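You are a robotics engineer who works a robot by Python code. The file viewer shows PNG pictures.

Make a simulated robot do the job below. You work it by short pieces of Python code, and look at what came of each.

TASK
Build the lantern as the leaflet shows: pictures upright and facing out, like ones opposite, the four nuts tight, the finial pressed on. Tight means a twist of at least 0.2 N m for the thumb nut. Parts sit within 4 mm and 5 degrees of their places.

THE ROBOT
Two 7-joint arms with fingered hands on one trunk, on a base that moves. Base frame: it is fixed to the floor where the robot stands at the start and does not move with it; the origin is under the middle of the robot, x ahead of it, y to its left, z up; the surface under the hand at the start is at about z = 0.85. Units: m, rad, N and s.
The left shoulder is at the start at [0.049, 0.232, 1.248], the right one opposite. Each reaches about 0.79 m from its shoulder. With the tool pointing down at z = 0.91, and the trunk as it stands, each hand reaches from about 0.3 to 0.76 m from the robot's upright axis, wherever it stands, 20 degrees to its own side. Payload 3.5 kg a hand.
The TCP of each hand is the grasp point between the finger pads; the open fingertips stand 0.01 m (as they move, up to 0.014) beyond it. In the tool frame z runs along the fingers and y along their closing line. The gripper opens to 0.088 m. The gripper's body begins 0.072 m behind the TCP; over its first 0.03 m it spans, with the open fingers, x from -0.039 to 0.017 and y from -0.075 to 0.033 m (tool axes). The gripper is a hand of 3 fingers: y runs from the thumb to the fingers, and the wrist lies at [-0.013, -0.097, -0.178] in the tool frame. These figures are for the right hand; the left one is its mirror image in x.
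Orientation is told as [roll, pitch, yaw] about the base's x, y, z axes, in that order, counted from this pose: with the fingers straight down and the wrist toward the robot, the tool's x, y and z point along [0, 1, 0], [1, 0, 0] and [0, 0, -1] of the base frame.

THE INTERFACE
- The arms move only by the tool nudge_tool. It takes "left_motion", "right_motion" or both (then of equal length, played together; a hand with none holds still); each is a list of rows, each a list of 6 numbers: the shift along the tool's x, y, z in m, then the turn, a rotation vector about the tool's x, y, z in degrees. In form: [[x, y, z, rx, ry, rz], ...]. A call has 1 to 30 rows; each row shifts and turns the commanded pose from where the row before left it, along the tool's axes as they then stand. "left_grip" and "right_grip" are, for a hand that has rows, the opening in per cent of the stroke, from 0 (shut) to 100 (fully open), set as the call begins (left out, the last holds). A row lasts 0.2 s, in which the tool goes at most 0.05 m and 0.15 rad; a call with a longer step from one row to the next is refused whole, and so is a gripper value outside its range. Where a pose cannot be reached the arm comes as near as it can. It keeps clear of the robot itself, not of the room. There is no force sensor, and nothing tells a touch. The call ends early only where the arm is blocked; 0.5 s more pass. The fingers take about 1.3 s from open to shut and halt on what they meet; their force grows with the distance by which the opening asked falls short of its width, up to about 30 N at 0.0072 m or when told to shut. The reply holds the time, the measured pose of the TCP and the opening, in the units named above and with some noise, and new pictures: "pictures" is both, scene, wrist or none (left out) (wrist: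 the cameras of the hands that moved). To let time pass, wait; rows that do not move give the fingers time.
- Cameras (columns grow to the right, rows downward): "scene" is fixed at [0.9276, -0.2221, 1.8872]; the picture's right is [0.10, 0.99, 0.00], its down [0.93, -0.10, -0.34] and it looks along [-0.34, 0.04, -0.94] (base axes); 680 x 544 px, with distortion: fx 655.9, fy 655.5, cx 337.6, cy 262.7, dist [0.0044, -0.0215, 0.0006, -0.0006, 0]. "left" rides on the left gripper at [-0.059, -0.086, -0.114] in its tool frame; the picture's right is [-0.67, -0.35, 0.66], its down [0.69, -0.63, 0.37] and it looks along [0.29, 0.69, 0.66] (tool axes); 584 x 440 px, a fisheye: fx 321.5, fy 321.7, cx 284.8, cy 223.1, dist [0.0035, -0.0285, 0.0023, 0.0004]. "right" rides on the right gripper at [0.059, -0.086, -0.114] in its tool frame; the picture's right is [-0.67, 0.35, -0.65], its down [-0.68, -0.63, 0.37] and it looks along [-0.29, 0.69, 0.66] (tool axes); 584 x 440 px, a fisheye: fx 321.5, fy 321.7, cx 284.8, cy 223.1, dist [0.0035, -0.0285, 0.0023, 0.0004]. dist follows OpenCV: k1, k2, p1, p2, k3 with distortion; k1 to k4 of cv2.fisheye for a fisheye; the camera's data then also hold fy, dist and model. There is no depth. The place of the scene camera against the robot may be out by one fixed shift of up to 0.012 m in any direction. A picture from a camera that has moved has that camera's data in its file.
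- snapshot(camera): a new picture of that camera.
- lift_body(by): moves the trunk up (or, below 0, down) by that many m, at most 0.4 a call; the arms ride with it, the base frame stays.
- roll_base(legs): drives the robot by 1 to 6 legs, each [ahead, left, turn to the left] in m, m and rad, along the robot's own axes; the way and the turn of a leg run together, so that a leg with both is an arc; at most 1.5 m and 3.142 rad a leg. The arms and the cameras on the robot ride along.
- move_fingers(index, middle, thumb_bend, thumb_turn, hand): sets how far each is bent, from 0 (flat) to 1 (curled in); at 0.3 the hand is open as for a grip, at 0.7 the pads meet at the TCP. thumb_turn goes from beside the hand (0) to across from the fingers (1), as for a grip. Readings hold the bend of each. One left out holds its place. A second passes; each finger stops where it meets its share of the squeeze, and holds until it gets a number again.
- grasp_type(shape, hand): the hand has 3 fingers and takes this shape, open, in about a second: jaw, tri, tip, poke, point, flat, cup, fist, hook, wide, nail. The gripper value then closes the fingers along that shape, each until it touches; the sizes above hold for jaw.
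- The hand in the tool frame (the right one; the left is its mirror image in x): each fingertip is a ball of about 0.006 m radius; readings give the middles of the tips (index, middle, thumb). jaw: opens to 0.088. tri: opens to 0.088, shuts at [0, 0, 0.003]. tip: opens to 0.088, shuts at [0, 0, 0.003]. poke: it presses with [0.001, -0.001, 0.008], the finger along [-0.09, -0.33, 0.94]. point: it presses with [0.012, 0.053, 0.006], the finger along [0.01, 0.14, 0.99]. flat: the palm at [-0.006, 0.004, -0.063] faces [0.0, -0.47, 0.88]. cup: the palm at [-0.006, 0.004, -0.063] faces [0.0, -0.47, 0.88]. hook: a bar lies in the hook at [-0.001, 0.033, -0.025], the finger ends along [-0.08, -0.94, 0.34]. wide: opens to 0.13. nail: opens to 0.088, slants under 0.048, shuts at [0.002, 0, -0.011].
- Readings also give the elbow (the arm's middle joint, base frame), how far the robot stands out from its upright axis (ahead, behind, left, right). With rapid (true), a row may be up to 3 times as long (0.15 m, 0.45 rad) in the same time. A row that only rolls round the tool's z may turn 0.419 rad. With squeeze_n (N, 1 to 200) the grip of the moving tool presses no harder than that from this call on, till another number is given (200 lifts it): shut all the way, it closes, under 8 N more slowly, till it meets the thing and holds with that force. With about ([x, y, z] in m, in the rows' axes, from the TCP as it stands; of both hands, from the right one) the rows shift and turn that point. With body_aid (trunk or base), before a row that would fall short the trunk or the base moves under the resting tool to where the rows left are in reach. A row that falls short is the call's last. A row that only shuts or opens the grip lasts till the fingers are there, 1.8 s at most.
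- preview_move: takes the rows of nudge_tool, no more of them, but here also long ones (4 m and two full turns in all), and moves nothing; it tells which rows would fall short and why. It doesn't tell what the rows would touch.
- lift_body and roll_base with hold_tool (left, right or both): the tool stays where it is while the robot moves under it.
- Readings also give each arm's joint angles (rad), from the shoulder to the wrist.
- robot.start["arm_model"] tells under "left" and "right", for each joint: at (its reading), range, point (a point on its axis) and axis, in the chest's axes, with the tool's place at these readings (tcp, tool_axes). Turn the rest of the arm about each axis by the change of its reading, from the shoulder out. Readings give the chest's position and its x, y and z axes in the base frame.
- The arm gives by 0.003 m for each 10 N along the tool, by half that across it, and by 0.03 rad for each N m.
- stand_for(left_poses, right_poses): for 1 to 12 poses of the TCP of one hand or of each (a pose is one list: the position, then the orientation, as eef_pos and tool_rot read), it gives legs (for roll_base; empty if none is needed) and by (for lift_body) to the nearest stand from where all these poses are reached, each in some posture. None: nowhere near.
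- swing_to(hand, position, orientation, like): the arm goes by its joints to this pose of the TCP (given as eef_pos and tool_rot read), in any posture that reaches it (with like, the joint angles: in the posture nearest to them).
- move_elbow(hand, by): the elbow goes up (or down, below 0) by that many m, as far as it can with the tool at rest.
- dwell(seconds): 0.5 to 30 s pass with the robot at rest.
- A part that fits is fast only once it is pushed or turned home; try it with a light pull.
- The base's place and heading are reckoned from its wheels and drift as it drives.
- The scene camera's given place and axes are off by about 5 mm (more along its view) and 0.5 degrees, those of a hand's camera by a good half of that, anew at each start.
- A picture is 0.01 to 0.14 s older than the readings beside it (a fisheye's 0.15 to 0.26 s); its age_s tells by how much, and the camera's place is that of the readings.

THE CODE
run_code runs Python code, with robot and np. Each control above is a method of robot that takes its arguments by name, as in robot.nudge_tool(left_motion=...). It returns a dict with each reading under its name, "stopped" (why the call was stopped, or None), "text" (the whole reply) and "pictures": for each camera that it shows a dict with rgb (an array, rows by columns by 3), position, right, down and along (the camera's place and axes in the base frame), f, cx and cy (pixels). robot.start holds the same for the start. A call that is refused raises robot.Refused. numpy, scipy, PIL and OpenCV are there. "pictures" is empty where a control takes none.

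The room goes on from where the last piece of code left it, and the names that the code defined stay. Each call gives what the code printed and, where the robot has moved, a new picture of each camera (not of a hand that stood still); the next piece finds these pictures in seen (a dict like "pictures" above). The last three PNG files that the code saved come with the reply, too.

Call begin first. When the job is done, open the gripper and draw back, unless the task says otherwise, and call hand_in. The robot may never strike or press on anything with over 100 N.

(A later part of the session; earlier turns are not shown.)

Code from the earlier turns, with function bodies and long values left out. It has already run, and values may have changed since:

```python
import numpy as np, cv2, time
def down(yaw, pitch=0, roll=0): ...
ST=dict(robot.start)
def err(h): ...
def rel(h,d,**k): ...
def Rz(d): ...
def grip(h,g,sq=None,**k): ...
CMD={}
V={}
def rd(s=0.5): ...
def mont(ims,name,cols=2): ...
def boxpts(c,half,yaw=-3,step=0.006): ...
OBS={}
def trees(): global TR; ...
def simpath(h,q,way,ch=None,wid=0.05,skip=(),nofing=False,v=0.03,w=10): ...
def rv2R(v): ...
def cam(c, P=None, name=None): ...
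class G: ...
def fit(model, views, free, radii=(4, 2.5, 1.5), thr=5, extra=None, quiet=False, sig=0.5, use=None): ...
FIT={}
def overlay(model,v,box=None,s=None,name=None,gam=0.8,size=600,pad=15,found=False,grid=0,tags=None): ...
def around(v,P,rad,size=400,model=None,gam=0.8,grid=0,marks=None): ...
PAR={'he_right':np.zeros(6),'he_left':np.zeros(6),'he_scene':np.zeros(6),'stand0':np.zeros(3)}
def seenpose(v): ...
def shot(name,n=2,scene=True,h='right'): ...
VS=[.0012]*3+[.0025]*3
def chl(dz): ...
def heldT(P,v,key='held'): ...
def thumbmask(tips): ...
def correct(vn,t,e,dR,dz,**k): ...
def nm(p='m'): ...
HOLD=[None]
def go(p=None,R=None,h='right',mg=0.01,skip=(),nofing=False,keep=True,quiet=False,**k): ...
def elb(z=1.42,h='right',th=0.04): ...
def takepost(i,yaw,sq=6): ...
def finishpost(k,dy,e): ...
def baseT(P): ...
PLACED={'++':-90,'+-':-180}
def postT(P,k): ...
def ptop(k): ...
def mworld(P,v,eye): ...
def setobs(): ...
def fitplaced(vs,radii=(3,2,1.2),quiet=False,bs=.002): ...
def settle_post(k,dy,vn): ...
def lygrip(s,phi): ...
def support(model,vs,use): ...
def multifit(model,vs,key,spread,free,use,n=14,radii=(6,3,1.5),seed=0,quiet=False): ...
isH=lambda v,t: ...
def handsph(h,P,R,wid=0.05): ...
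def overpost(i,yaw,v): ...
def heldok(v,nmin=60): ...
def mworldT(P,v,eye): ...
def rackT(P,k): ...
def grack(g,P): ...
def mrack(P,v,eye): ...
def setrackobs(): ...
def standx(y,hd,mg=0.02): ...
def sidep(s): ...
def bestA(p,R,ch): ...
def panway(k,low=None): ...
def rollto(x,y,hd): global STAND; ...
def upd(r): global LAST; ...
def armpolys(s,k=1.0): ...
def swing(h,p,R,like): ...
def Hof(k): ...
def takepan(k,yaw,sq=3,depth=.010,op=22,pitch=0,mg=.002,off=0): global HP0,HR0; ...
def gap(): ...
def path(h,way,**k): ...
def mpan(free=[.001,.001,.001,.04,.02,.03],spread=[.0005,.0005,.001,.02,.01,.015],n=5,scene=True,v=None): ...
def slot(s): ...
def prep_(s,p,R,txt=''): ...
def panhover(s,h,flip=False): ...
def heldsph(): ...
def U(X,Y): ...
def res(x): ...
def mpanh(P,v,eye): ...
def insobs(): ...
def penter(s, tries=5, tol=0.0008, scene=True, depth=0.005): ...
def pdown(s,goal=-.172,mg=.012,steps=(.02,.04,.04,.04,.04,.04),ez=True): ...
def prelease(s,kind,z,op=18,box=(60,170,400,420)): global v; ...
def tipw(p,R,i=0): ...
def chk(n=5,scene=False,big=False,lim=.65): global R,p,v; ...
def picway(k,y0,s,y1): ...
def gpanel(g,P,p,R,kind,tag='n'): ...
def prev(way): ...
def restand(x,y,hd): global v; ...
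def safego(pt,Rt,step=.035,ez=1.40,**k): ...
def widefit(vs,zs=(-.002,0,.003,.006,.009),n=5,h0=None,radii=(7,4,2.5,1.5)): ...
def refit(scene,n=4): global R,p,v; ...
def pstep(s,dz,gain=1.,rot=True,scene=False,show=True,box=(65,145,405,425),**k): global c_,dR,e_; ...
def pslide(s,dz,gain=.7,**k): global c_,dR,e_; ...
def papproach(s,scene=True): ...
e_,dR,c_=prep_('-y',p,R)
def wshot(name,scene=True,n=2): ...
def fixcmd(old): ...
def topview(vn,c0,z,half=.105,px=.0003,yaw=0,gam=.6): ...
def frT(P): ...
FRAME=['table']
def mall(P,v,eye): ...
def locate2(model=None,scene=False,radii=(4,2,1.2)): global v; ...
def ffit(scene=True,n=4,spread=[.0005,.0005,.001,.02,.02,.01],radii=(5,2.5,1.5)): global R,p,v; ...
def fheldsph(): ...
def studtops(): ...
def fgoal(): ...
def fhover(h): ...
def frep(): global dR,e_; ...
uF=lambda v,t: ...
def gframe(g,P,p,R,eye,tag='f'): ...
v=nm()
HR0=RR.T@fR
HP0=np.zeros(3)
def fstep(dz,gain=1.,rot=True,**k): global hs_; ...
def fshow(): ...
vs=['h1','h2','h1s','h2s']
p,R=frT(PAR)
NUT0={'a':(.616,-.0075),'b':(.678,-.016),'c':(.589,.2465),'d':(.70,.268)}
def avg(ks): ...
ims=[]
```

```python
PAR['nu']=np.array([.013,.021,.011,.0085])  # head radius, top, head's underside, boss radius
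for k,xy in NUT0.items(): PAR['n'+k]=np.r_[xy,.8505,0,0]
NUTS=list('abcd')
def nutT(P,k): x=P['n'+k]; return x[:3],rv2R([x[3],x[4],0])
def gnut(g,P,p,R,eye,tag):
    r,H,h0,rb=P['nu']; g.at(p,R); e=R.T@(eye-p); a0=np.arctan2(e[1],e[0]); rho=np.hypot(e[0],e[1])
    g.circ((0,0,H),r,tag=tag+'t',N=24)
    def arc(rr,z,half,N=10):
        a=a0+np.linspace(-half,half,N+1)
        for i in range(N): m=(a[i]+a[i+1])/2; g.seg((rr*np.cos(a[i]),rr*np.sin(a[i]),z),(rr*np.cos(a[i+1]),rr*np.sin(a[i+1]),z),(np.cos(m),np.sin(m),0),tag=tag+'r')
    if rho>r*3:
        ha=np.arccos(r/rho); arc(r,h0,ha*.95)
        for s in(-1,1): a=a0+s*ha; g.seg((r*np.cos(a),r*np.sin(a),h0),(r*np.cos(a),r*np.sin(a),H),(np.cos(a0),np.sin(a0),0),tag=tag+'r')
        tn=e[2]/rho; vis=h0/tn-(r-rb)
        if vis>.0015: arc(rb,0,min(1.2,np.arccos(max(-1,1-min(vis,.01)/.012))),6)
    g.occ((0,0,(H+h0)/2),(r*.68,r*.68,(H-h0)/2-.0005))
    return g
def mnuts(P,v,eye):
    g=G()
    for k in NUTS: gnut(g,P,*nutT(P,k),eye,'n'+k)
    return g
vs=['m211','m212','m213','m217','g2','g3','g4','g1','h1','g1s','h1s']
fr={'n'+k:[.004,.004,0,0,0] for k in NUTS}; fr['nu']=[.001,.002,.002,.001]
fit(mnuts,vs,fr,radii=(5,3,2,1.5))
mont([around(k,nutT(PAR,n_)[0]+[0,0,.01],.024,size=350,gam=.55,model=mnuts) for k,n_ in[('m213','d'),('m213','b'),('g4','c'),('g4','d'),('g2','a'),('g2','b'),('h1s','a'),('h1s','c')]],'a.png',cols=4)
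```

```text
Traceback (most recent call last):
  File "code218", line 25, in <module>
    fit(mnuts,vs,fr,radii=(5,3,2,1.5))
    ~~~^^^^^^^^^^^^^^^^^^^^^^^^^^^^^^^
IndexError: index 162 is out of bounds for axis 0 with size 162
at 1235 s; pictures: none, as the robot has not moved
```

```python
def gnut(g,P,p,R,eye,tag):
    r,H,h0,rb=P['nu']; g.at(p,R); e=R.T@(eye-p); a0=np.arctan2(e[1],e[0]); rho=np.hypot(e[0],e[1])
    g.circ((0,0,H),r,tag=tag+'t',N=24)
    def arc(rr,z,half,N=10,s=1):
        a=a0+np.linspace(-half,half,N+1)
        for i in range(N): m=(a[i]+a[i+1])/2; g.seg((rr*np.cos(a[i]),rr*np.sin(a[i]),z),(rr*np.cos(a[i+1]),rr*np.sin(a[i+1]),z),(s*np.cos(m),s*np.sin(m),0) if s>0 else (0,0,-1),tag=tag+'r')
    side=1 if rho>.35*abs(e[2]) else -1; ha=np.arccos(min(r/rho,.9)); arc(r,h0,ha*.95,s=side)
    for s in(-1,1): a=a0+s*ha; g.seg((r*np.cos(a),r*np.sin(a),h0),(r*np.cos(a),r*np.sin(a),H),(np.cos(a0),np.sin(a0),0) if side>0 else (0,0,-1),tag=tag+'r')
    vis=.011/(e[2]/rho)-.0045; arc(rb,0,min(1.2,np.arccos(1-np.clip(vis,.001,.01)/.012)),6,s=1 if vis>.0025 else -1)
    g.occ((0,0,(H+h0)/2),(r*.68,r*.68,(H-h0)/2-.0005))
    return g
fit(mnuts,vs,fr,radii=(5,3,2,1.5))
mont([around(k,nutT(PAR,n_)[0]+[0,0,.01],.024,size=350,gam=.55,model=mnuts) for k,n_ in[('m213','d'),('m213','b'),('g4','c'),('g4','d'),('g2','a'),('g2','b'),('h1s','a'),('h1s','c')]],'a.png',cols=4)
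```

```text
na [615.9  -7.4 850.5   0.    0. ] +- [0.1 0.1 0.  0.  0. ]
nb [678.8 -15.3 850.5   0.    0. ] +- [0.1 0.1 0.  0.  0. ]
nc [592.1 242.8 850.5   0.    0. ] +- [0.1 0.1 0.  0.  0. ]
nd [698.1 265.7 850.5   0.    0. ] +- [0.1 0.1 0.  0.  0. ]
nu [12.9 20.6 10.7  5.1] +- [0.  0.1 0.1 0.2]
{'m211': (80, 0.52), 'm212': (77, 0.58), 'm213': (80, 0.67), 'm217': (77, 0.87), 'g2': (65, 0.35), 'g3': (35, 0.4), 'g4': (79, 0.4), 'g1': (91, 0.27), 'h1': (33, 0.19), 'g1s': (128, 0.17), 'h1s': (126, 0.17)}
at 1235 s; pictures: a.png
```

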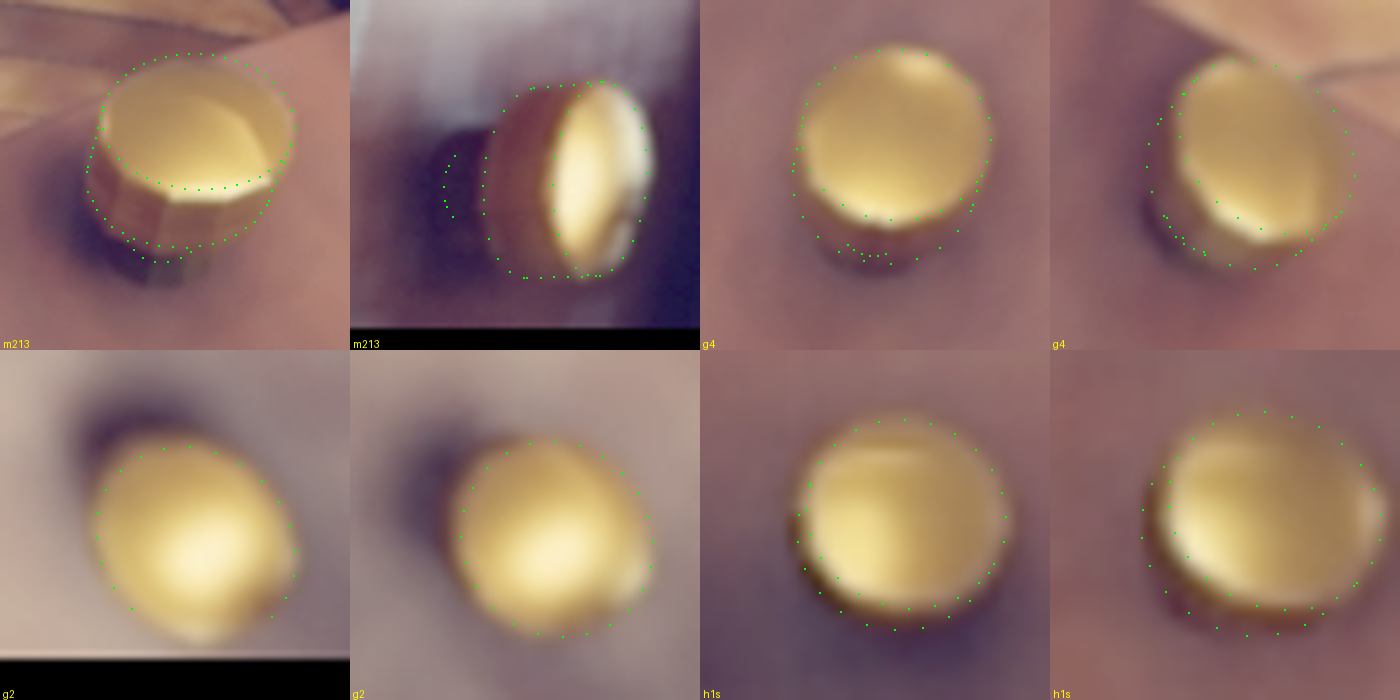

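```python
PAR['nu']=np.array([.013,.0205,.0105,.008])
for k in PLACED: PAR['st'+k]=np.array([.07 if k[0]=='+' else -.07,.07 if k[1]=='+' else -.07,.018])
PAR['sr']=np.array([.0036,.003])
ONN={}   # nuts on studs: stud -> height of the nut's foot over the frame's top
def stud(P,k): p,R=frT(P); return p+R@P['st'+k]
def mtop(P,v,eye):
    g=G(); p,R=frT(P); gframe(g,P,p,R,eye); t=P['fd'][4]
    for k in PLACED:
        s=P['st'+k]
        if k in ONN: gnut(g,P,p+R@np.r_[s[:2],t+P['z'+k][0]],R,eye,'N'+k)
        else: g.at(p+R@np.r_[s[:2],0],R); g.cyl((0,0),P['sr'][0],t,s[2]-.0007,eye,tag='S'+k); g.circ((0,0,s[2]),P['sr'][1],tag='S'+k,N=12)
    for k in NUTS: gnut(g,P,*nutT(P,k),eye,'n'+k)
    if HOLD[0] is not None: gnut(g,P,*heldT(P,v),eye,'h')
    return g
vs=['h1','h2','h1s','h2s']
fit(mtop,vs,{'fr':[.001]*3+[.01]*3,'v_h1':VS,'v_h2':VS,'sr':[.0003,.0003],**{'st'+k:[.001,.001,.001] for k in PLACED}},radii=(3,2,1.2),use=lambda v,t:t[:2]!='fc' and t[:2]!='fp')
mont([around(k,stud(PAR,s),.014,size=350,gam=.55,model=mtop) for k,s in[('h1','-+'),('h1','++'),('h2','-+'),('h2','++'),('h2','--'),('h2','+-'),('h1s','+-'),('h2s','-+')]],'a.png',cols=4)
def topobs():
    p,R=frT(PAR); OBS['frame']=boxpts(np.array([0,0,.005]),(.085,.088,.005),0,.006)@R.T+p
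    for k in list(OBS):
        if k[:3]=='nut': del OBS[k]
    for k in NUTS: OBS['nut'+k]=boxpts(PAR['n'+k][:3]+[0,0,.01],(.011,.011,.01),0,.005)
    for k in ONN: OBS['nutS'+k]=boxpts(stud(PAR,k)+[0,0,.006],(.011,.011,.012),0,.005)
    trees()
topobs()
q_=np.array(ST['right_joint angles'])
for k in 'abcd':
  for yw in (0,20,60):
    tg=PAR['n'+k][:3]+[0,0,.017]; o=simpath('right',q_,[(np.r_[tg[:2],1.17],down(yw)),(tg,down(yw))],wid=.04,skip=('nut'+k,)); print(k,yw,o)
```

```text
fr [ 654.9 -178.8 1077.2    1.7   -2.5  -93.9] +- [0.1 0.1 0.4 2.  1.6 0.9]
v_h1 [-1.3 -1.8  1.1 -0.2 -0.9 -4.1] 
v_h2 [-2.1 -1.2  1.6  1.1 -2.4 -2.2] 
sr [3.6 3.3] +- [0.1 0.1]
st++ [71.7 70.3 18.1] +- [0.2 0.1 0.3]
st+- [ 71.3 -70.3  17.9] +- [0.2 0.1 0.3]
st-+ [-68.8  71.   18.2] +- [0.1 0.2 0.4]
st-- [-69.2 -69.4  17.9] +- [0.2 0.2 0.6]
{'h1': (498, 0.23), 'h2': (604, 0.33), 'h1s': (456, 0.19), 'h2s': (447, 0.15)}
a 0 {'mm': 0.1, 'm6': 1.38, 'n6': 0.96, 'cl': (0.014, 'fing', 'nutb'), 'ez': 1.2, 'qend': array([1.44, 0.07, 2.47, 1.86, 2.52, 0.96, 1.43])}
a 20 {'mm': 0.03, 'm6': 1.4, 'n6': 1.1, 'cl': (-0.002, 'wrist', 'frame'), 'ez': 1.21, 'qend': array([1.45, 0.23, 2.54, 1.84, 2.39, 1.24, 0.93])}
a 60 {'mm': 0.03, 'm6': 1.65, 'n6': 1.16, 'cl': (-0.047, 'fore', 'frame'), 'ez': 1.21, 'qend': array([1.39, 0.45, 2.54, 1.64, 1.87, 1.65, 0.29])}
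b 0 {'mm': 0.14, 'm6': 1.38, 'n6': 0.85, 'cl': (0.004, 'fore', 'frame'), 'ez': 1.2, 'qend': array([1.4 , 0.23, 2.43, 1.62, 2.39, 0.85, 1.56])}
b 20 {'mm': 0.03, 'm6': 1.4, 'n6': 1.06, 'cl': (-0.028, 'fore', 'frame'), 'ez': 1.22, 'qend': array([1.43, 0.4 , 2.54, 1.58, 2.28, 1.08, 1.05])}
b 60 {'mm': 0.03, 'm6': 1.51, 'n6': 1.18, 'cl': (-0.05, 'fore', 'I+yP'), 'ez': 1.21, 'qend': array([1.33, 0.58, 2.54, 1.33, 1.81, 1.51, 0.49])}
c 0 {'mm': 0.05, 'm6': 1.4, 'n6': 0.43, 'cl': (-0.026, 'fore', 'leaf'), 'ez': 1.2, 'qend': array([ 1.54, -0.32,  2.32,  1.42,  1.71,  0.43,  2.92])}
c 20 {'mm': 0.13, 'm6': 1.41, 'n6': 0.59, 'cl': (-0.017, 'fore', 'leaf'), 'ez': 1.21, 'qend': array([ 1.56, -0.27,  2.38,  1.49,  2.28,  0.59,  1.94])}
c 60 {'mm': 0.03, 'm6': 1.43, 'n6': 1.07, 'cl': (0.033, 'fore', 'leaf'), 'ez': 1.23, 'qend': array([ 1.58, -0.01,  2.54,  1.43,  2.16,  1.07,  0.95])}
d 0 None
d 20 {'mm': 0.25, 'm6': 1.42, 'n6': 0.49, 'cl': (0.013, 'upper', 'leaf'), 'ez': 1.19, 'qend': array([1.4 , 0.08, 2.3 , 0.89, 1.69, 0.49, 2.53])}
d 60 {'mm': 0.03, 'm6': 1.43, 'n6': 0.85, 'cl': (0.038, 'upper', 'leaf'), 'ez': 1.19, 'qend': array([1.37, 0.32, 2.53, 0.7 , 1.78, 0.85, 1.46])}
at 1235 s; pictures: a.png
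```

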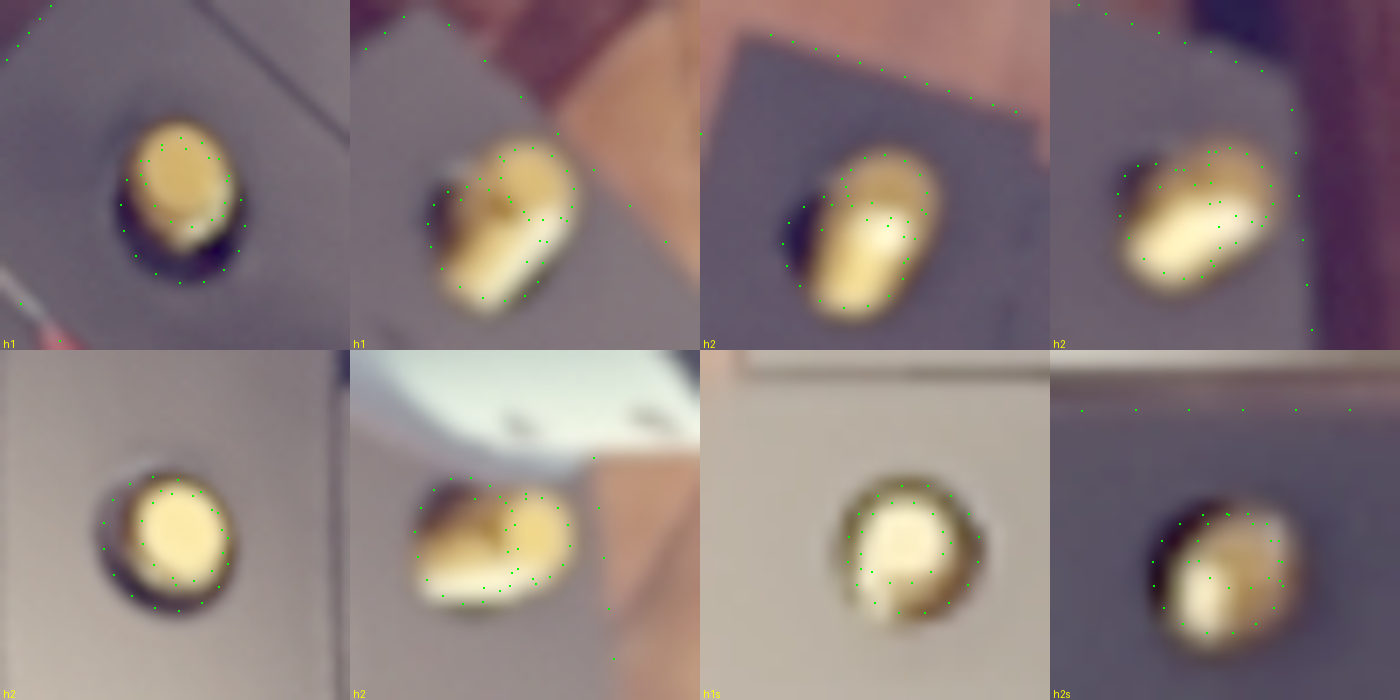

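```python
print(ST['chest position'],ST['right_joint angles'])
for dz in (0,.04):
  for s in ('-+','--','++','+-'):
    tg=stud(PAR,s)+[0,0,.012]; o=simpath('right',q_,[(tg+[0,0,.03],down(50)),(tg,down(50))],wid=.03,ch=chl(dz)); q0_=o['qend']; res_=[]
    for sg in(1,-1):
        qq=q0_; last=None
        for yw in range(50+sg*15,50+sg*181,sg*15):
            o=simpath('right',qq,[(tg,down(yw))],wid=.03,ch=chl(dz),skip=('frame',))
            if o is None or o['cl'][0]<.015 or o['m6']>2.6: break
            qq=o['qend']; last=(yw,qq.round(1).tolist(),o['ez'],o['cl'][0])
        res_.append(last)
    print(dz,s,*res_,sep='\n   ')
```

```text
[-0.0139, 0.0314, 1.2648] [2.367, 1.213, 2.016, 1.454, 0.852, 1.471, 0.661]
0
   -+
   None
   None
0
   --
   None
   None
0
   ++
   None
   None
0
   +-
   None
   None
0.04
   -+
   None
   None
0.04
   --
   None
   None
0.04
   ++
   None
   None
0.04
   +-
   None
   None
at 1235 s; pictures: none, as the robot has not moved
```

```python
for dz in (0,.05):
  for s in ('-+','--','++','+-'):
    tg=stud(PAR,s)+[0,0,.012]; o=simpath('right',q_,[(tg+[0,0,.03],down(50)),(tg,down(50))],wid=.03,ch=chl(dz),nofing=True); q0_=o['qend']; res_=[]
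    for sg in(1,-1):
        qq=q0_; last=None
        for yw in range(50+sg*15,50+sg*181,sg*15):
            o=simpath('right',qq,[(tg,down(yw))],wid=.03,ch=chl(dz),nofing=True)
            if o is None or o['cl'][0]<.015 or o['m6']>2.6: break
            qq=o['qend']; last=(yw,qq.round(1).tolist(),o['ez'],o['cl'][0])
        res_.append(last)
    print(dz,s,*res_,sep='\n   ')
```

```text
0
   -+
   (230, [2.2, 0.7, 2.5, 1.6, -0.3, 1.4, -1.3], 1.45, 0.072)
   (-70, [2.4, 0.6, 2.5, 2.0, 2.8, -0.5, 1.9], 1.5, 0.072)
0
   --
   (230, [2.7, 1.4, 2.5, 1.6, -1.2, 1.4, -1.0], 1.47, 0.072)
   (-130, [2.6, 1.3, 2.5, 1.6, 2.8, -1.4, 2.9], 1.48, 0.072)
0
   ++
   (110, [1.4, 1.2, 2.5, 0.4, 0.5, 2.4, -0.0], 1.29, 0.072)
   (-55, [1.2, 0.3, 1.5, 1.5, 1.3, 1.6, 3.0], 1.19, 0.041)
0
   +-
   (80, [1.3, 1.4, 2.5, 0.5, 0.8, 2.2, 0.2], 1.31, 0.072)
   (-70, [1.0, 0.6, 1.5, 1.4, 1.4, 1.8, 3.0], 1.16, 0.032)
0.05
   -+
   (230, [2.0, 0.7, 2.5, 1.6, -0.1, 1.3, -1.4], 1.45, 0.072)
   (-40, [2.2, 0.6, 2.5, 2.2, 2.7, 0.2, 1.4], 1.51, 0.072)
0.05
   --
   (185, [2.9, 1.8, 2.5, 1.3, -1.4, 2.0, -0.6], 1.43, 0.071)
   (-115, [2.3, 1.1, 2.5, 1.7, 2.8, -0.9, 2.5], 1.51, 0.072)
0.05
   ++
   (110, [1.2, 1.2, 2.5, 0.3, 0.8, 2.4, 0.0], 1.31, 0.072)
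   (-40, [1.8, 0.6, 2.3, 1.6, 1.2, 0.5, 2.9], 1.41, 0.072)
0.05
   +-
   (80, [1.1, 1.4, 2.5, 0.5, 1.0, 2.2, 0.2], 1.32, 0.072)
   (-55, [1.6, 0.8, 2.2, 1.5, 1.2, 0.7, 2.9], 1.38, 0.071)
at 1235 s; pictures: none, as the robot has not moved
```

```python
def nutloc(k,scene=False):
    # the camera against the nut itself
    global v
    v=nm(); wshot(v,scene=scene); PAR['v_'+v]=np.zeros(6)
    fit(mtop,[v],{'v_'+v:[.002,.002,.001,.0015,.0015,.0015]},radii=(6,3,1.5),quiet=True,use=lambda v,t:t[:1]=='n')
    pp,RR=seenpose(v); print(v,'seen-cmd',((pp-CMD['right'][0])*1000).round(1),len(FIT[v][1]),np.median(np.abs(FIT[v][1])).round(2)); return pp,RR
def overnut(k,yaw,op=45,depth=.0075):
    n0=PAR['n'+k][:3]; Rn=down(yaw); tg=n0+[0,0,.0205-depth+.003]
    safego(tg+[0,0,.03],Rn,step=.06,ez=1.25,grip=op,skip=('nut'+k,),mg=.006)
    pp,RR=nutloc(k); d=pp-CMD['right'][0]
    go(tg-d*.9,v=.005,skip=('nut'+k,),mg=.003); pp,RR=nutloc(k); print('off',((pp-tg)*1000).round(1))
    if np.abs(pp-tg).max()>.001: rel('right',(tg-pp)*.8,v=.002,quiet=True); pp,RR=nutloc(k); print('off',((pp-tg)*1000).round(1))
    print([((pp+RR@t_-n0)*1000).round(1) for t_ in np.array(ST['right_fingertips'])])
    return pp,RR
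safego(np.array([.616,-.01,1.16]),down(-8),step=.08,ez=1.4)
pp,RR=overnut('a',-8)
a=around(v,PAR['na'][:3]+[0,0,.01],.05,size=800,gam=.6,model=mtop); a.save('a.png')
```

```text
r at [ 0.617  -0.0096  1.1593] [-0.1 -0.1 -7.8] err [ 1.   0.4 -0.7] w 0.0366 q [2.2 0.2 2.1 2.2 1.6 0.9 1.9] elz 1.43 (0.144, 'palm', 'P-+')
r at [ 0.6162 -0.0079  0.8965] [-0.1 -0.1 -7.8] err [ 0.3 -0.5 -0. ] w 0.0392 q [1.5 0.  2.4 1.9 2.4 0.9 1.7] elz 1.21 (0.028, 'upper', 'leaf')
m230 seen-cmd [ 0.2 -1.1  1.3] 53 0.45
r at [ 0.6172 -0.0077  0.8653] [-0.1 -0.1 -7.8] err [ 1.5 -1.3 -0. ] w 0.0392 q [1.5 0.  2.5 1.9 2.5 0.8 1.6] elz 1.2 (0.015, 'upper', 'leaf')
m231 seen-cmd [ 0.2 -1.4  0.7] 39 0.31
off [ 0.  -0.4 -0.5]
[array([25.9,  3.4, 12.3]), array([ 24.8, -10.7,  11.4]), array([-26.3,   3. ,  13.2])]
at 1248 s; pictures: scene, right, a.png
```

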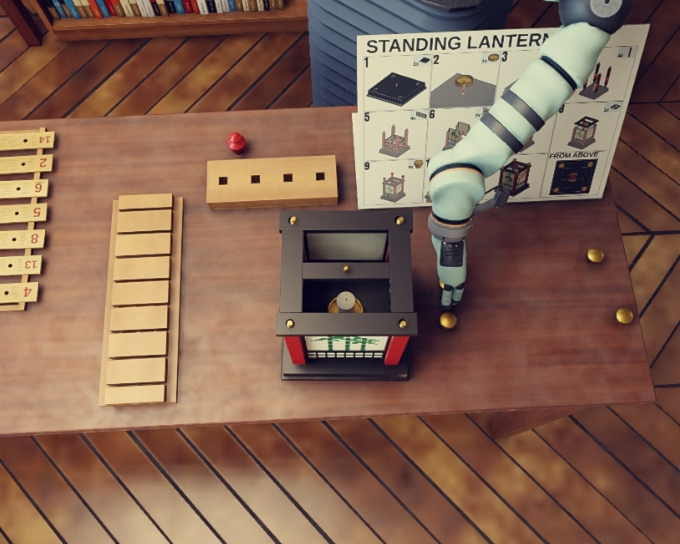

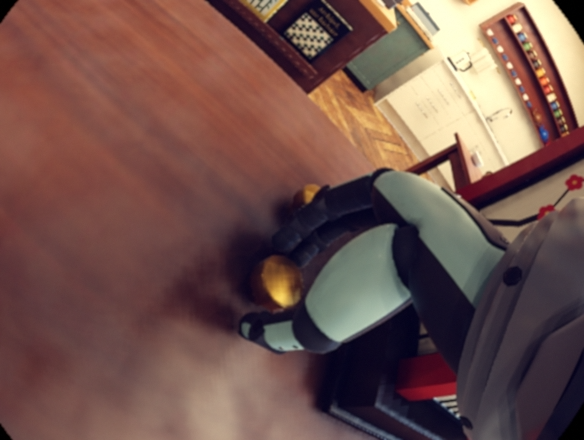

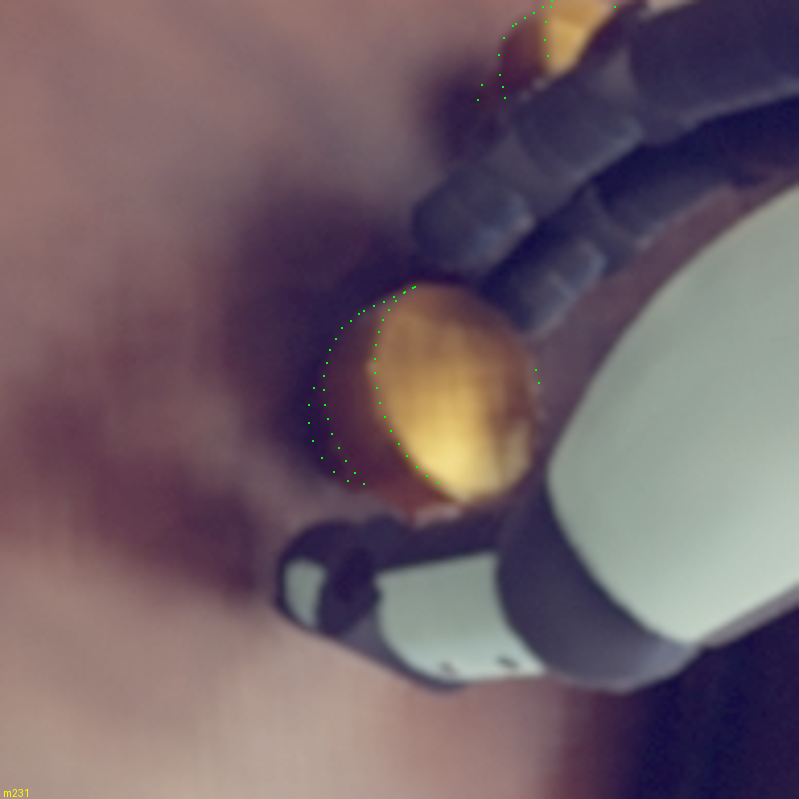

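```python
def nutgrip(k,pp,RR,sq=6):
    global HR0,HP0
    grip('right',0,sq=sq); rd(1); t=np.array(ST['right_fingertips']); print(ST['right_grip_width'],t.tolist())
    n0=PAR['n'+k][:3]; o=RR.T@(n0+[0,0,.013]-pp); HR0=RR.T@np.eye(3); HP0=np.array([0,0,-.013]); PAR['held']=np.r_[o,0,0,0]
    NUTS.remove(k); topobs(); HOLD[0]=.012
    rel('right',(0,0,.015),v=.004,quiet=True); print(ST['right_grip_width'])
nutgrip('a',pp,RR)
rel('right',(0,0,.04),v=.01,quiet=True)
v=nm(); shot(v,3,scene=False); V[v]['polys']=[]; PAR['v_'+v]=np.zeros(6); p,R=heldT(PAR,v)
print(PAR['held']*1000,ST['right_fingertips'])
mont([around(v,p+[0,0,.01],.03,size=600,gam=.6,model=m_) for m_ in(None,mtop)],'a.png',cols=2)
```

```text
r at [ 0.617  -0.0079  0.8653] [-0.1 -0.1 -7.8] err [ 1.3 -1.5 -0. ] [-0.1 -0.   0.2] w 0.0194 t 1249.4
0.019 [[0.0074, 0.0143, 0.003], [-0.0086, 0.014, 0.0038], [-0.0004, -0.0187, 0.0032]]
0.0186
[ 0.4171 -0.0672  2.4592  0.      0.      0.    ] [[0.0074, 0.0143, 0.003], [-0.0069, 0.014, 0.0044], [-0.001, -0.0184, 0.0015]]
at 1253 s; pictures: scene, right, a.png
```

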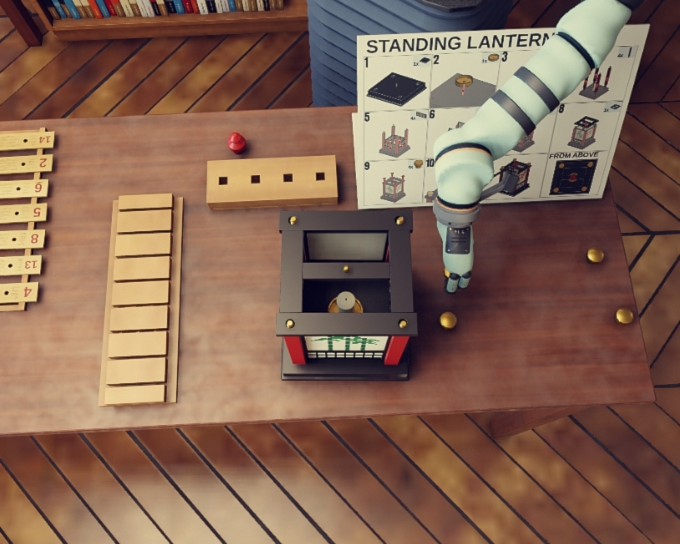

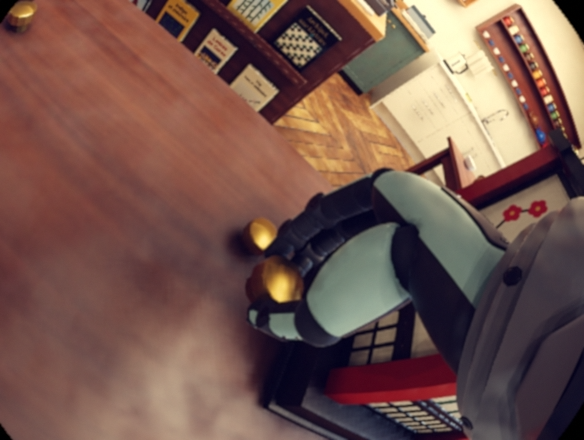

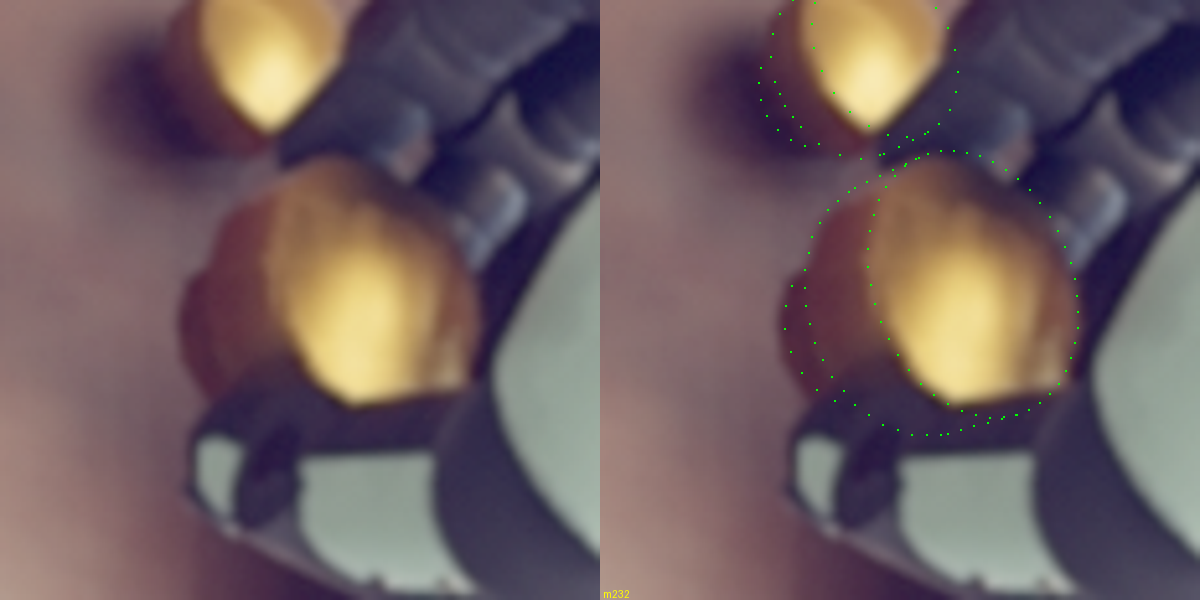

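```python
uN=lambda v,t:t[:2] in('ht','hr')
def nutheld(v,n=4,pr=[.0008,.0008,.0008,.035,.035,0]):
    V[v]['polys']=thumbmask(V[v]['tips'])
    s=multifit(mtop,[v],'held',[.0005,.0005,.0005,.02,.02,0],pr,uN,n=n,radii=(3,2,1.2),quiet=True); print('held',round(s,2),(PAR['held']*1000).round(1)); return s
nutheld(v); p,R=heldT(PAR,v); i1=around(v,p+[0,0,.01],.03,size=600,gam=.6,model=mtop)
def nuthover(s,yaw,h):
    Ro=rv2R(PAR['held'][3:])@HR0; Rt=down(yaw); a=Rt@Ro[:,2]; w=np.cross(a,frT(PAR)[1][:,2]); Rt=rv2R(w)@Rt
    return stud(PAR,s)+[0,0,h]-Rt@(PAR['held'][:3]+Ro@HP0),Rt
def topfit(scene=True,held=True):
    global v,p,R
    v=nm(); wshot(v,scene=scene,n=2); vs=[v]+[v+'s']*scene
    if held: V[v]['polys']=V[v]['polys']+[[(240,250),(310,250),(310,315),(240,315)]]
    fit(mtop,vs,{'fr':[.001,.001,0,0,0,.008],'v_'+v:VS},radii=(4,2,1.2),quiet=True,use=lambda v,t:t[:2]=='fo' or t[:1]=='S')
    print(v,'frame',(PAR['fr'][[0,1,5]]*1000).round(1),len(FIT[v][1]),np.median(np.abs(FIT[v][1])).round(2))
    if held: nutheld(v); p,R=heldT(PAR,v)
def nutrep(s):
    global e_,dR
    e_=p-stud(PAR,s); z=frT(PAR)[1][:,2]; dR=rv2R(np.cross(R[:,2],z)); print('foot-stud',(e_*1000).round(1),'tilt',np.degrees(np.cross(z,R[:,2])).round(1))
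safego(np.r_[CMD['right'][0][:2],1.14],CMD['right'][1],step=.07,ez=1.3,v=.015,mg=.005); elb(1.48)
hp_,hR_=nuthover('-+',150,.03); safego(hp_,hR_,step=.07,ez=1.42,v=.015,w=7)
hp_,hR_=nuthover('-+',150,.006); go(hp_,hR_,v=.005,nofing=True); topfit(); nutrep('-+')
mont([i1,around(v,p+[0,0,.005],.03,size=600,gam=.6,model=mtop)],'a.png',cols=2)
```

```text
held 0.42 [ 0.4 -0.3  2.6 60.8  7.3  0. ]
r at [ 0.6174 -0.008   1.1397] [-0.1 -0.1 -7.8] err [ 1.7 -1.6 -0.3] w 0.02 q [2.2 0.2 2.2 2.2 1.7 0.7 1.8] elz 1.45 (0.128, 'palm', 'frame')
r at [ 0.5938 -0.1033  1.1406] [ -0.7  -3.4 150.1] err [ 0.8 -1.9 -0.4] w 0.02 q [ 2.3  1.2  2.5  1.3 -0.3  2.  -0.5] elz 1.46 (0.108, 'palm', 'P-+')
r at [ 0.5953 -0.1021  1.117 ] [ -0.7  -3.5 150. ] err [ 2.3 -0.7 -0. ] w 0.02 q [ 2.1  1.1  2.5  1.3 -0.1  2.  -0.6] elz 1.43 (0.085, 'palm', 'P-+')
m233 frame [ 655.  -179.   -93.4] 251 0.26
held 0.59 [  0.9  -0.8   2.8  -0.7 -10.3   0. ]
foot-stud [-0.6 -1.8  6.9] tilt [2.8 2.5 0. ]
at 1275 s; pictures: scene, right, a.png
```

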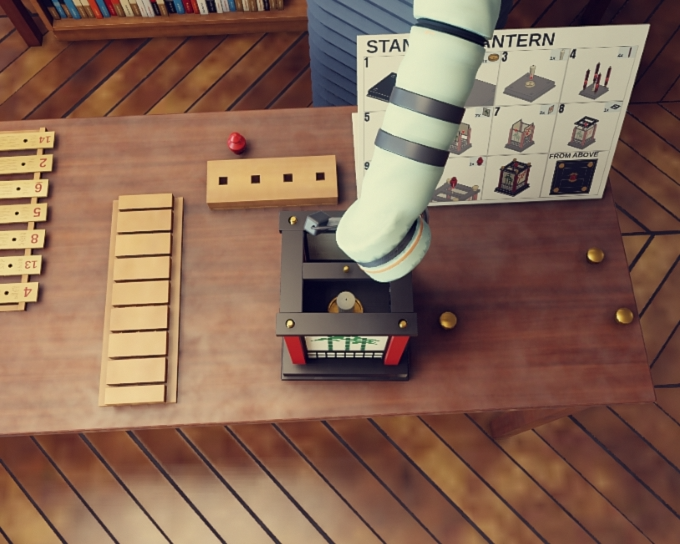

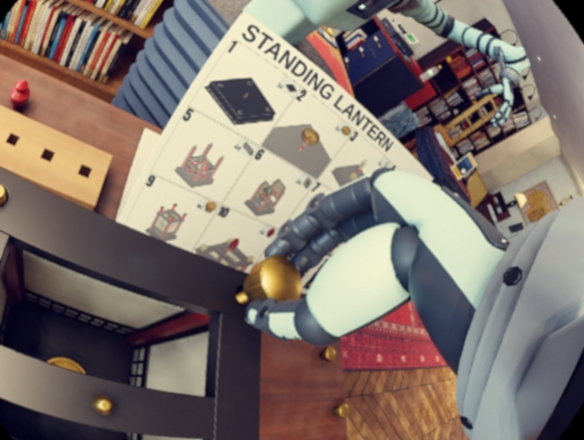

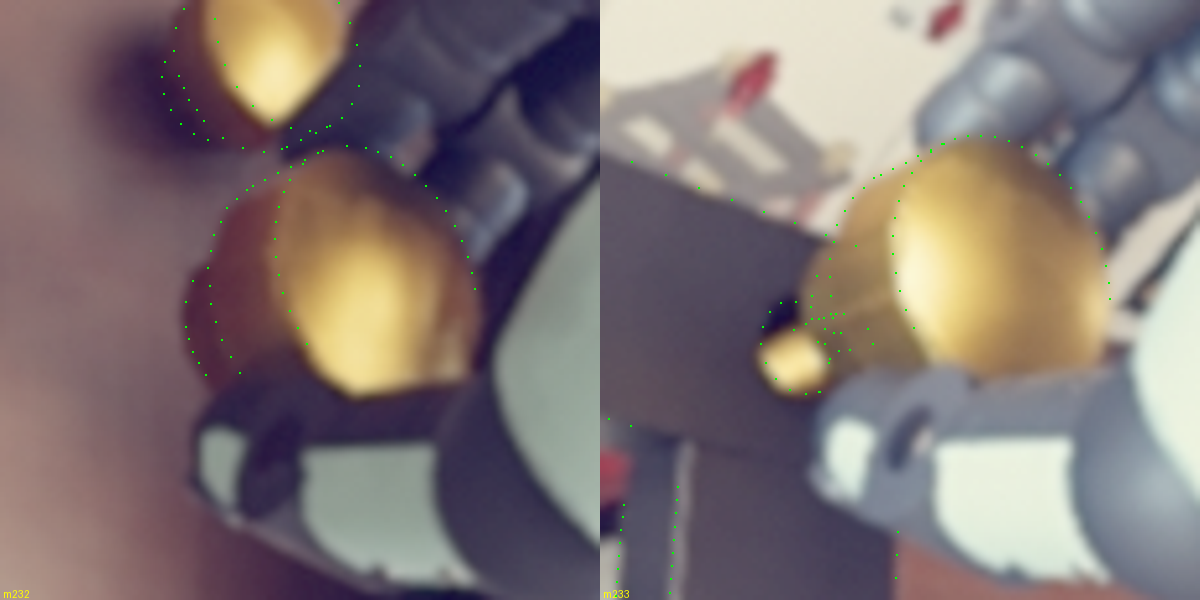

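```python
def nstep(s,dz,gain=.9,rot=True,show=True):
    correct(v,p,e_*gain,dR if rot else np.eye(3),dz,quiet=True,v=.002,w=1); topfit(); nutrep(s); print('err',err('right')[0].round(1),'w',ST['right_grip_width'])
    if show: mont([around(v,p+[0,0,.005],.03,size=600,gam=.6,model=m_) for m_ in(None,mtop)],'a.png',cols=2)
nstep('-+',-.003,show=False); nstep('-+',-(e_[2]-.0015),rot=False)
```

```text
m234 frame [ 654.9 -179.   -93.2] 252 0.25
held 0.61 [ 1.  -1.1  2.8 -2.9 -1.5  0. ]
foot-stud [ 0.1 -0.3  3.9] tilt [-0.2  0.3 -0. ]
err [ 1.2 -1.2  1.4] w 0.02
m235 frame [ 654.9 -179.   -93.6] 251 0.23
held 0.64 [ 1.1 -1.1  2.6 -3.1 -1.5  0. ]
foot-stud [0.2 0.1 1.4] tilt [-0.2  0.3 -0. ]
err [ 1.3 -1.1  0.3] w 0.02
at 1278 s; pictures: scene, right, a.png
```

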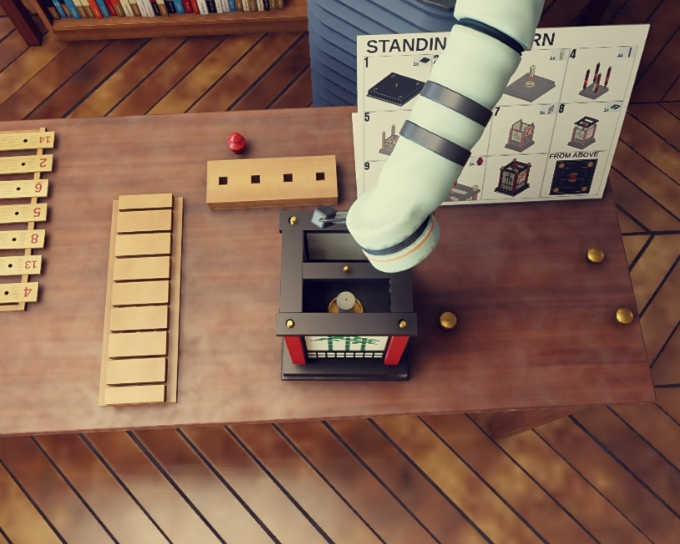

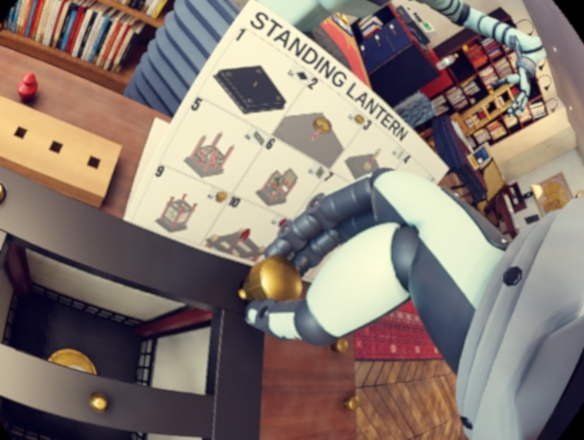

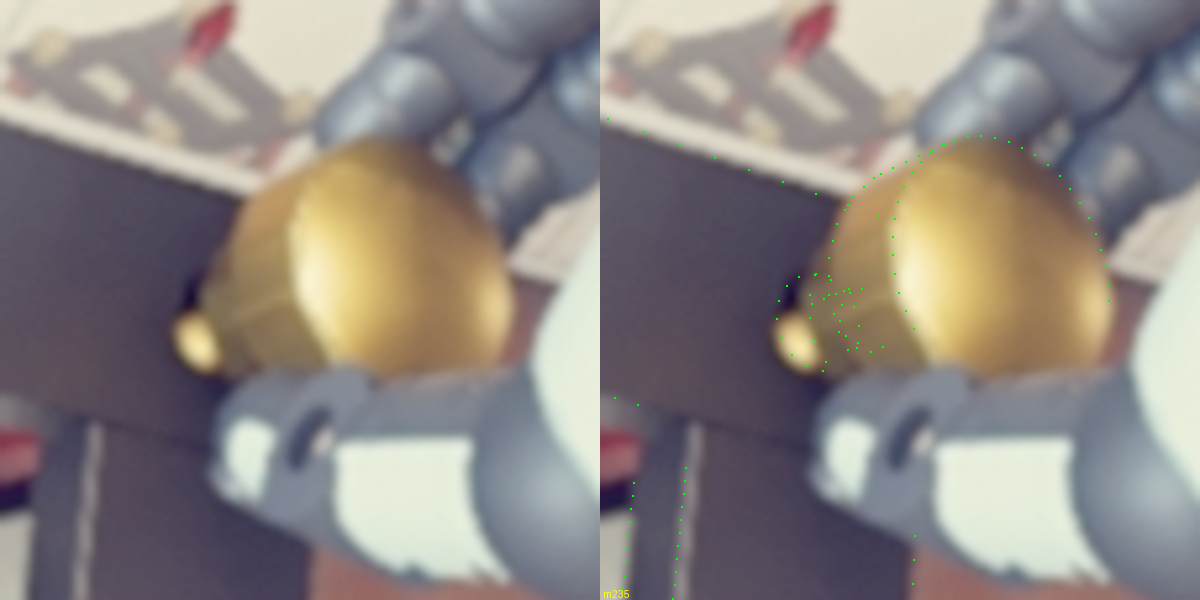

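```python
nstep('-+',-.0025,gain=0,rot=False,show=False); nstep('-+',-.0025,gain=0,rot=False,show=False)
if err('right')[0][2]<2.2: nstep('-+',-.002,gain=0,rot=False,show=False)
mont([around(v,p+[0,0,.005],.03,size=600,gam=.6,model=m_) for m_ in(None,mtop)],'a.png',cols=2)
```

```text
m236 frame [ 654.7 -178.9  -92.9] 247 0.23
held 0.62 [  1.2  -1.2   2.4 -27.5  -7.7   0. ]
foot-stud [ 0.1  0.4 -1.6] tilt [0.8 1.3 0. ]
err [ 1.  -0.  -0.3] w 0.02
m237 frame [ 654.7 -179.   -92.6] 248 0.21
held 0.63 [  0.9  -1.    2.3 -13.9 -21.7   0. ]
foot-stud [ 0.3  0.9 -2.2] tilt [1.1 0.3 0. ]
err [ 0.9 -0.4  2. ] w 0.0199
m238 frame [ 654.6 -178.9  -91.8] 239 0.24
held 0.67 [  0.7  -0.9   1.7 -19.6 -25.4   0. ]
foot-stud [-0.1  1.3 -2.4] tilt [1.4 0.2 0. ]
err [ 1.2 -1.5  1.9] w 0.0204
at 1281 s; pictures: scene, right, a.png
```

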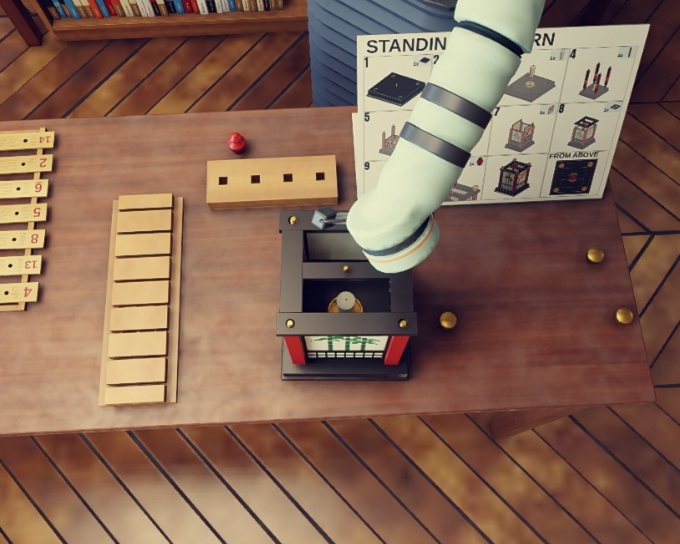

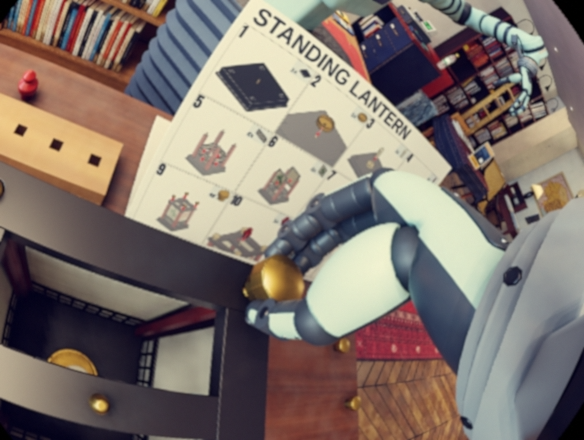

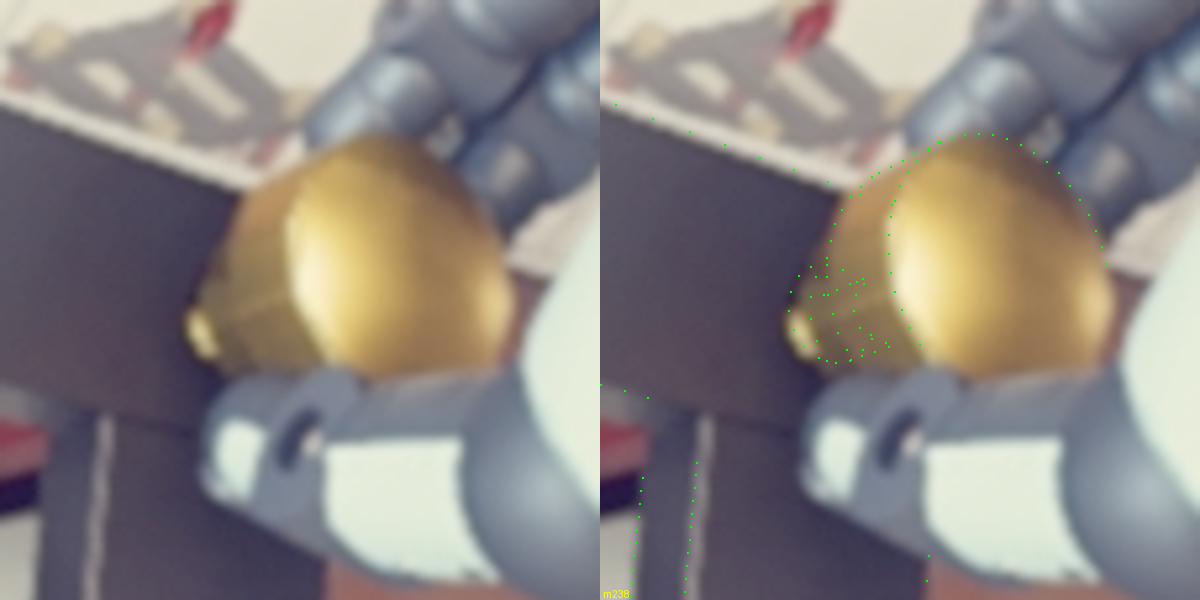

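```python
def cyaw(): return np.degrees(np.arctan2(CMD['right'][1][1,1],CMD['right'][1][0,1]))
def spin(da,piv=None,dz=0,step=8,**k):
    pc,Rc=CMD['right']; c=pc+Rc@(np.r_[PAR['held'][:2],0] if piv is None else piv); n=int(np.ceil(abs(da)/step)); way=[]
    for i in range(1,n+1): Q_=Rz(da*i/n); way.append((c+Q_@(pc-c)+[0,0,dz*i/n],Q_@Rc))
    o=simpath('right',np.array(ST['right_joint angles']),way[2::3]+way[-1:],wid=.03,nofing=True); assert o is not None and o['cl'][0]>.02,o
    path('right',way,v=.03,w=8.5,quiet=True,**k); e,a=err('right')
    print('yaw',round(cyaw()),'err',e.round(1),a.round(2),'w',ST['right_grip_width'],'q',np.round(ST['right_joint angles'],1),'elz',round(ST['right_elbow'][2],2),'t',ST['t'])
spin(-60,dz=-.0002); topfit(); nutrep('-+')
spin(-60,dz=-.0002); topfit(); nutrep('-+')
mont([around(v,p+[0,0,.005],.03,size=600,gam=.6,model=m_) for m_ in(None,mtop)],'a.png',cols=2)
```

```text
yaw 90 err [0.3 0.2 2.3] [-0.15 -0.4   0.01] w 0.0181 q [ 1.9  0.8  2.1  1.7  0.7  2.2 -0.3] elz 1.39 t 1283.4
m239 frame [ 654.6 -179.1  -90.3] 199 0.41
held 0.62 [  1.2  -0.5   1.6  24.9 -23.3   0. ]
foot-stud [ 0.6  1.5 -3.6] tilt [-1.9 -1.1 -0. ]
yaw 30 err [-0.1 -1.   2.9] [ 0.23 -0.16 -0.03] w 0.0172 q [1.6 0.4 1.9 2.2 1.4 2.3 0.5] elz 1.28 t 1286.0
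m240 frame [ 653.9 -179.2  -86.6] 254 0.3
held 0.66 [  1.7  -0.4   1.2  35.7 -18.7   0. ]
foot-stud [-0.6  1.3 -3.1] tilt [-1.3  1.6 -0. ]
at 1287 s; pictures: scene, right, a.png
```

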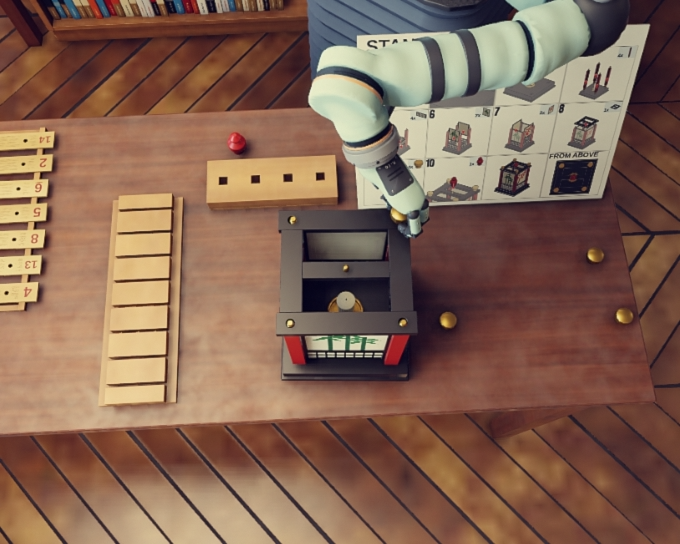

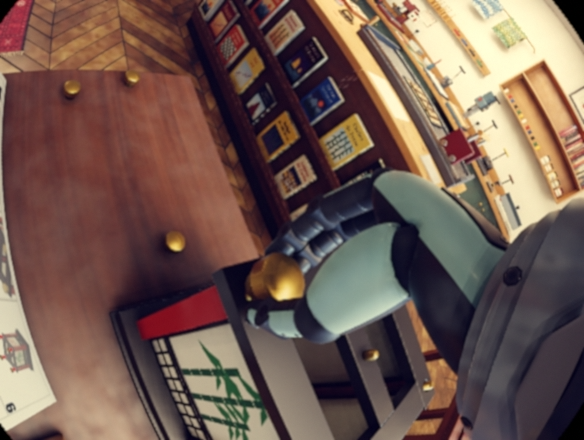

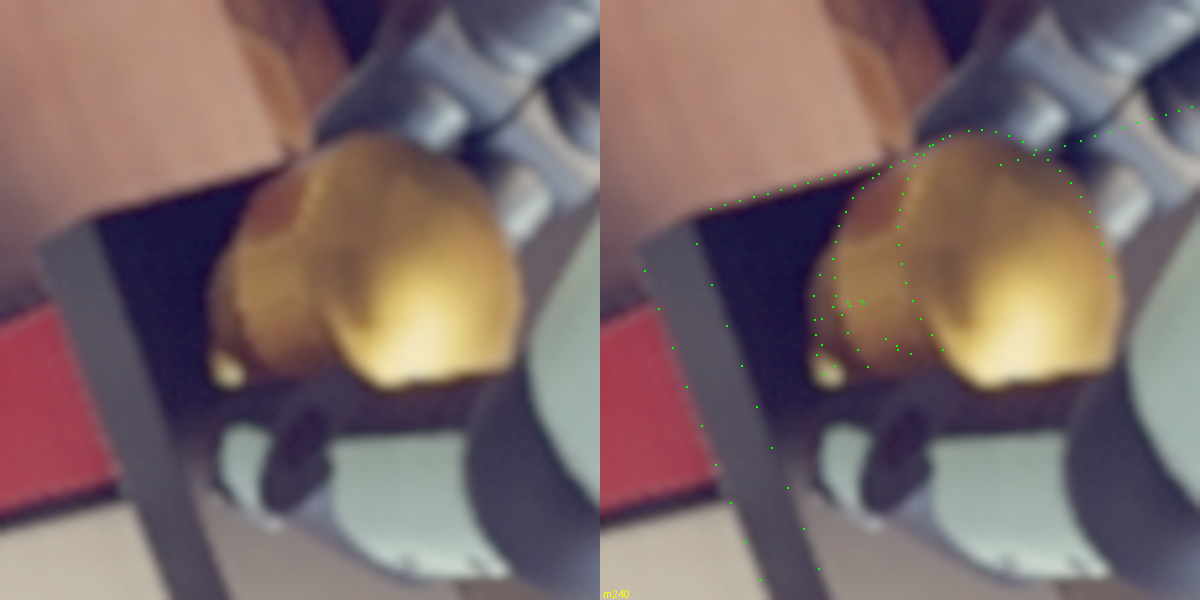

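```python
elb(1.46)
rel('right',(0,0,.003),v=.0015,quiet=True); topfit(); nutrep('-+'); print(err('right')[0])
rel('right',(0,0,.003),v=.0015,quiet=True); topfit(); nutrep('-+'); print(err('right')[0])
mont([around(v,p+[0,0,.005],.03,size=600,gam=.6,model=m_) for m_ in(None,mtop)],'a.png',cols=2)
```

```text
m241 frame [ 655.7 -179.1  -88.5] 133 0.59
held 0.35 [  2.5  -0.1   1.5  65.8 -62.3   0. ]
foot-stud [ 2.2 -0.5 -5.4] tilt [-4.4  1.9 -0. ]
[ 1.1155 -1.6329 -1.3282]
m242 frame [ 655.6 -179.3  -88. ] 107 0.47
held 0.35 [  2.3  -0.4   1.5  69.  -74.2   0. ]
foot-stud [-0.1  1.7 -1.7] tilt [-5.   1.9 -0. ]
[ 1.2155 -1.3329 -2.3282]
at 1290 s; pictures: scene, a.png
```

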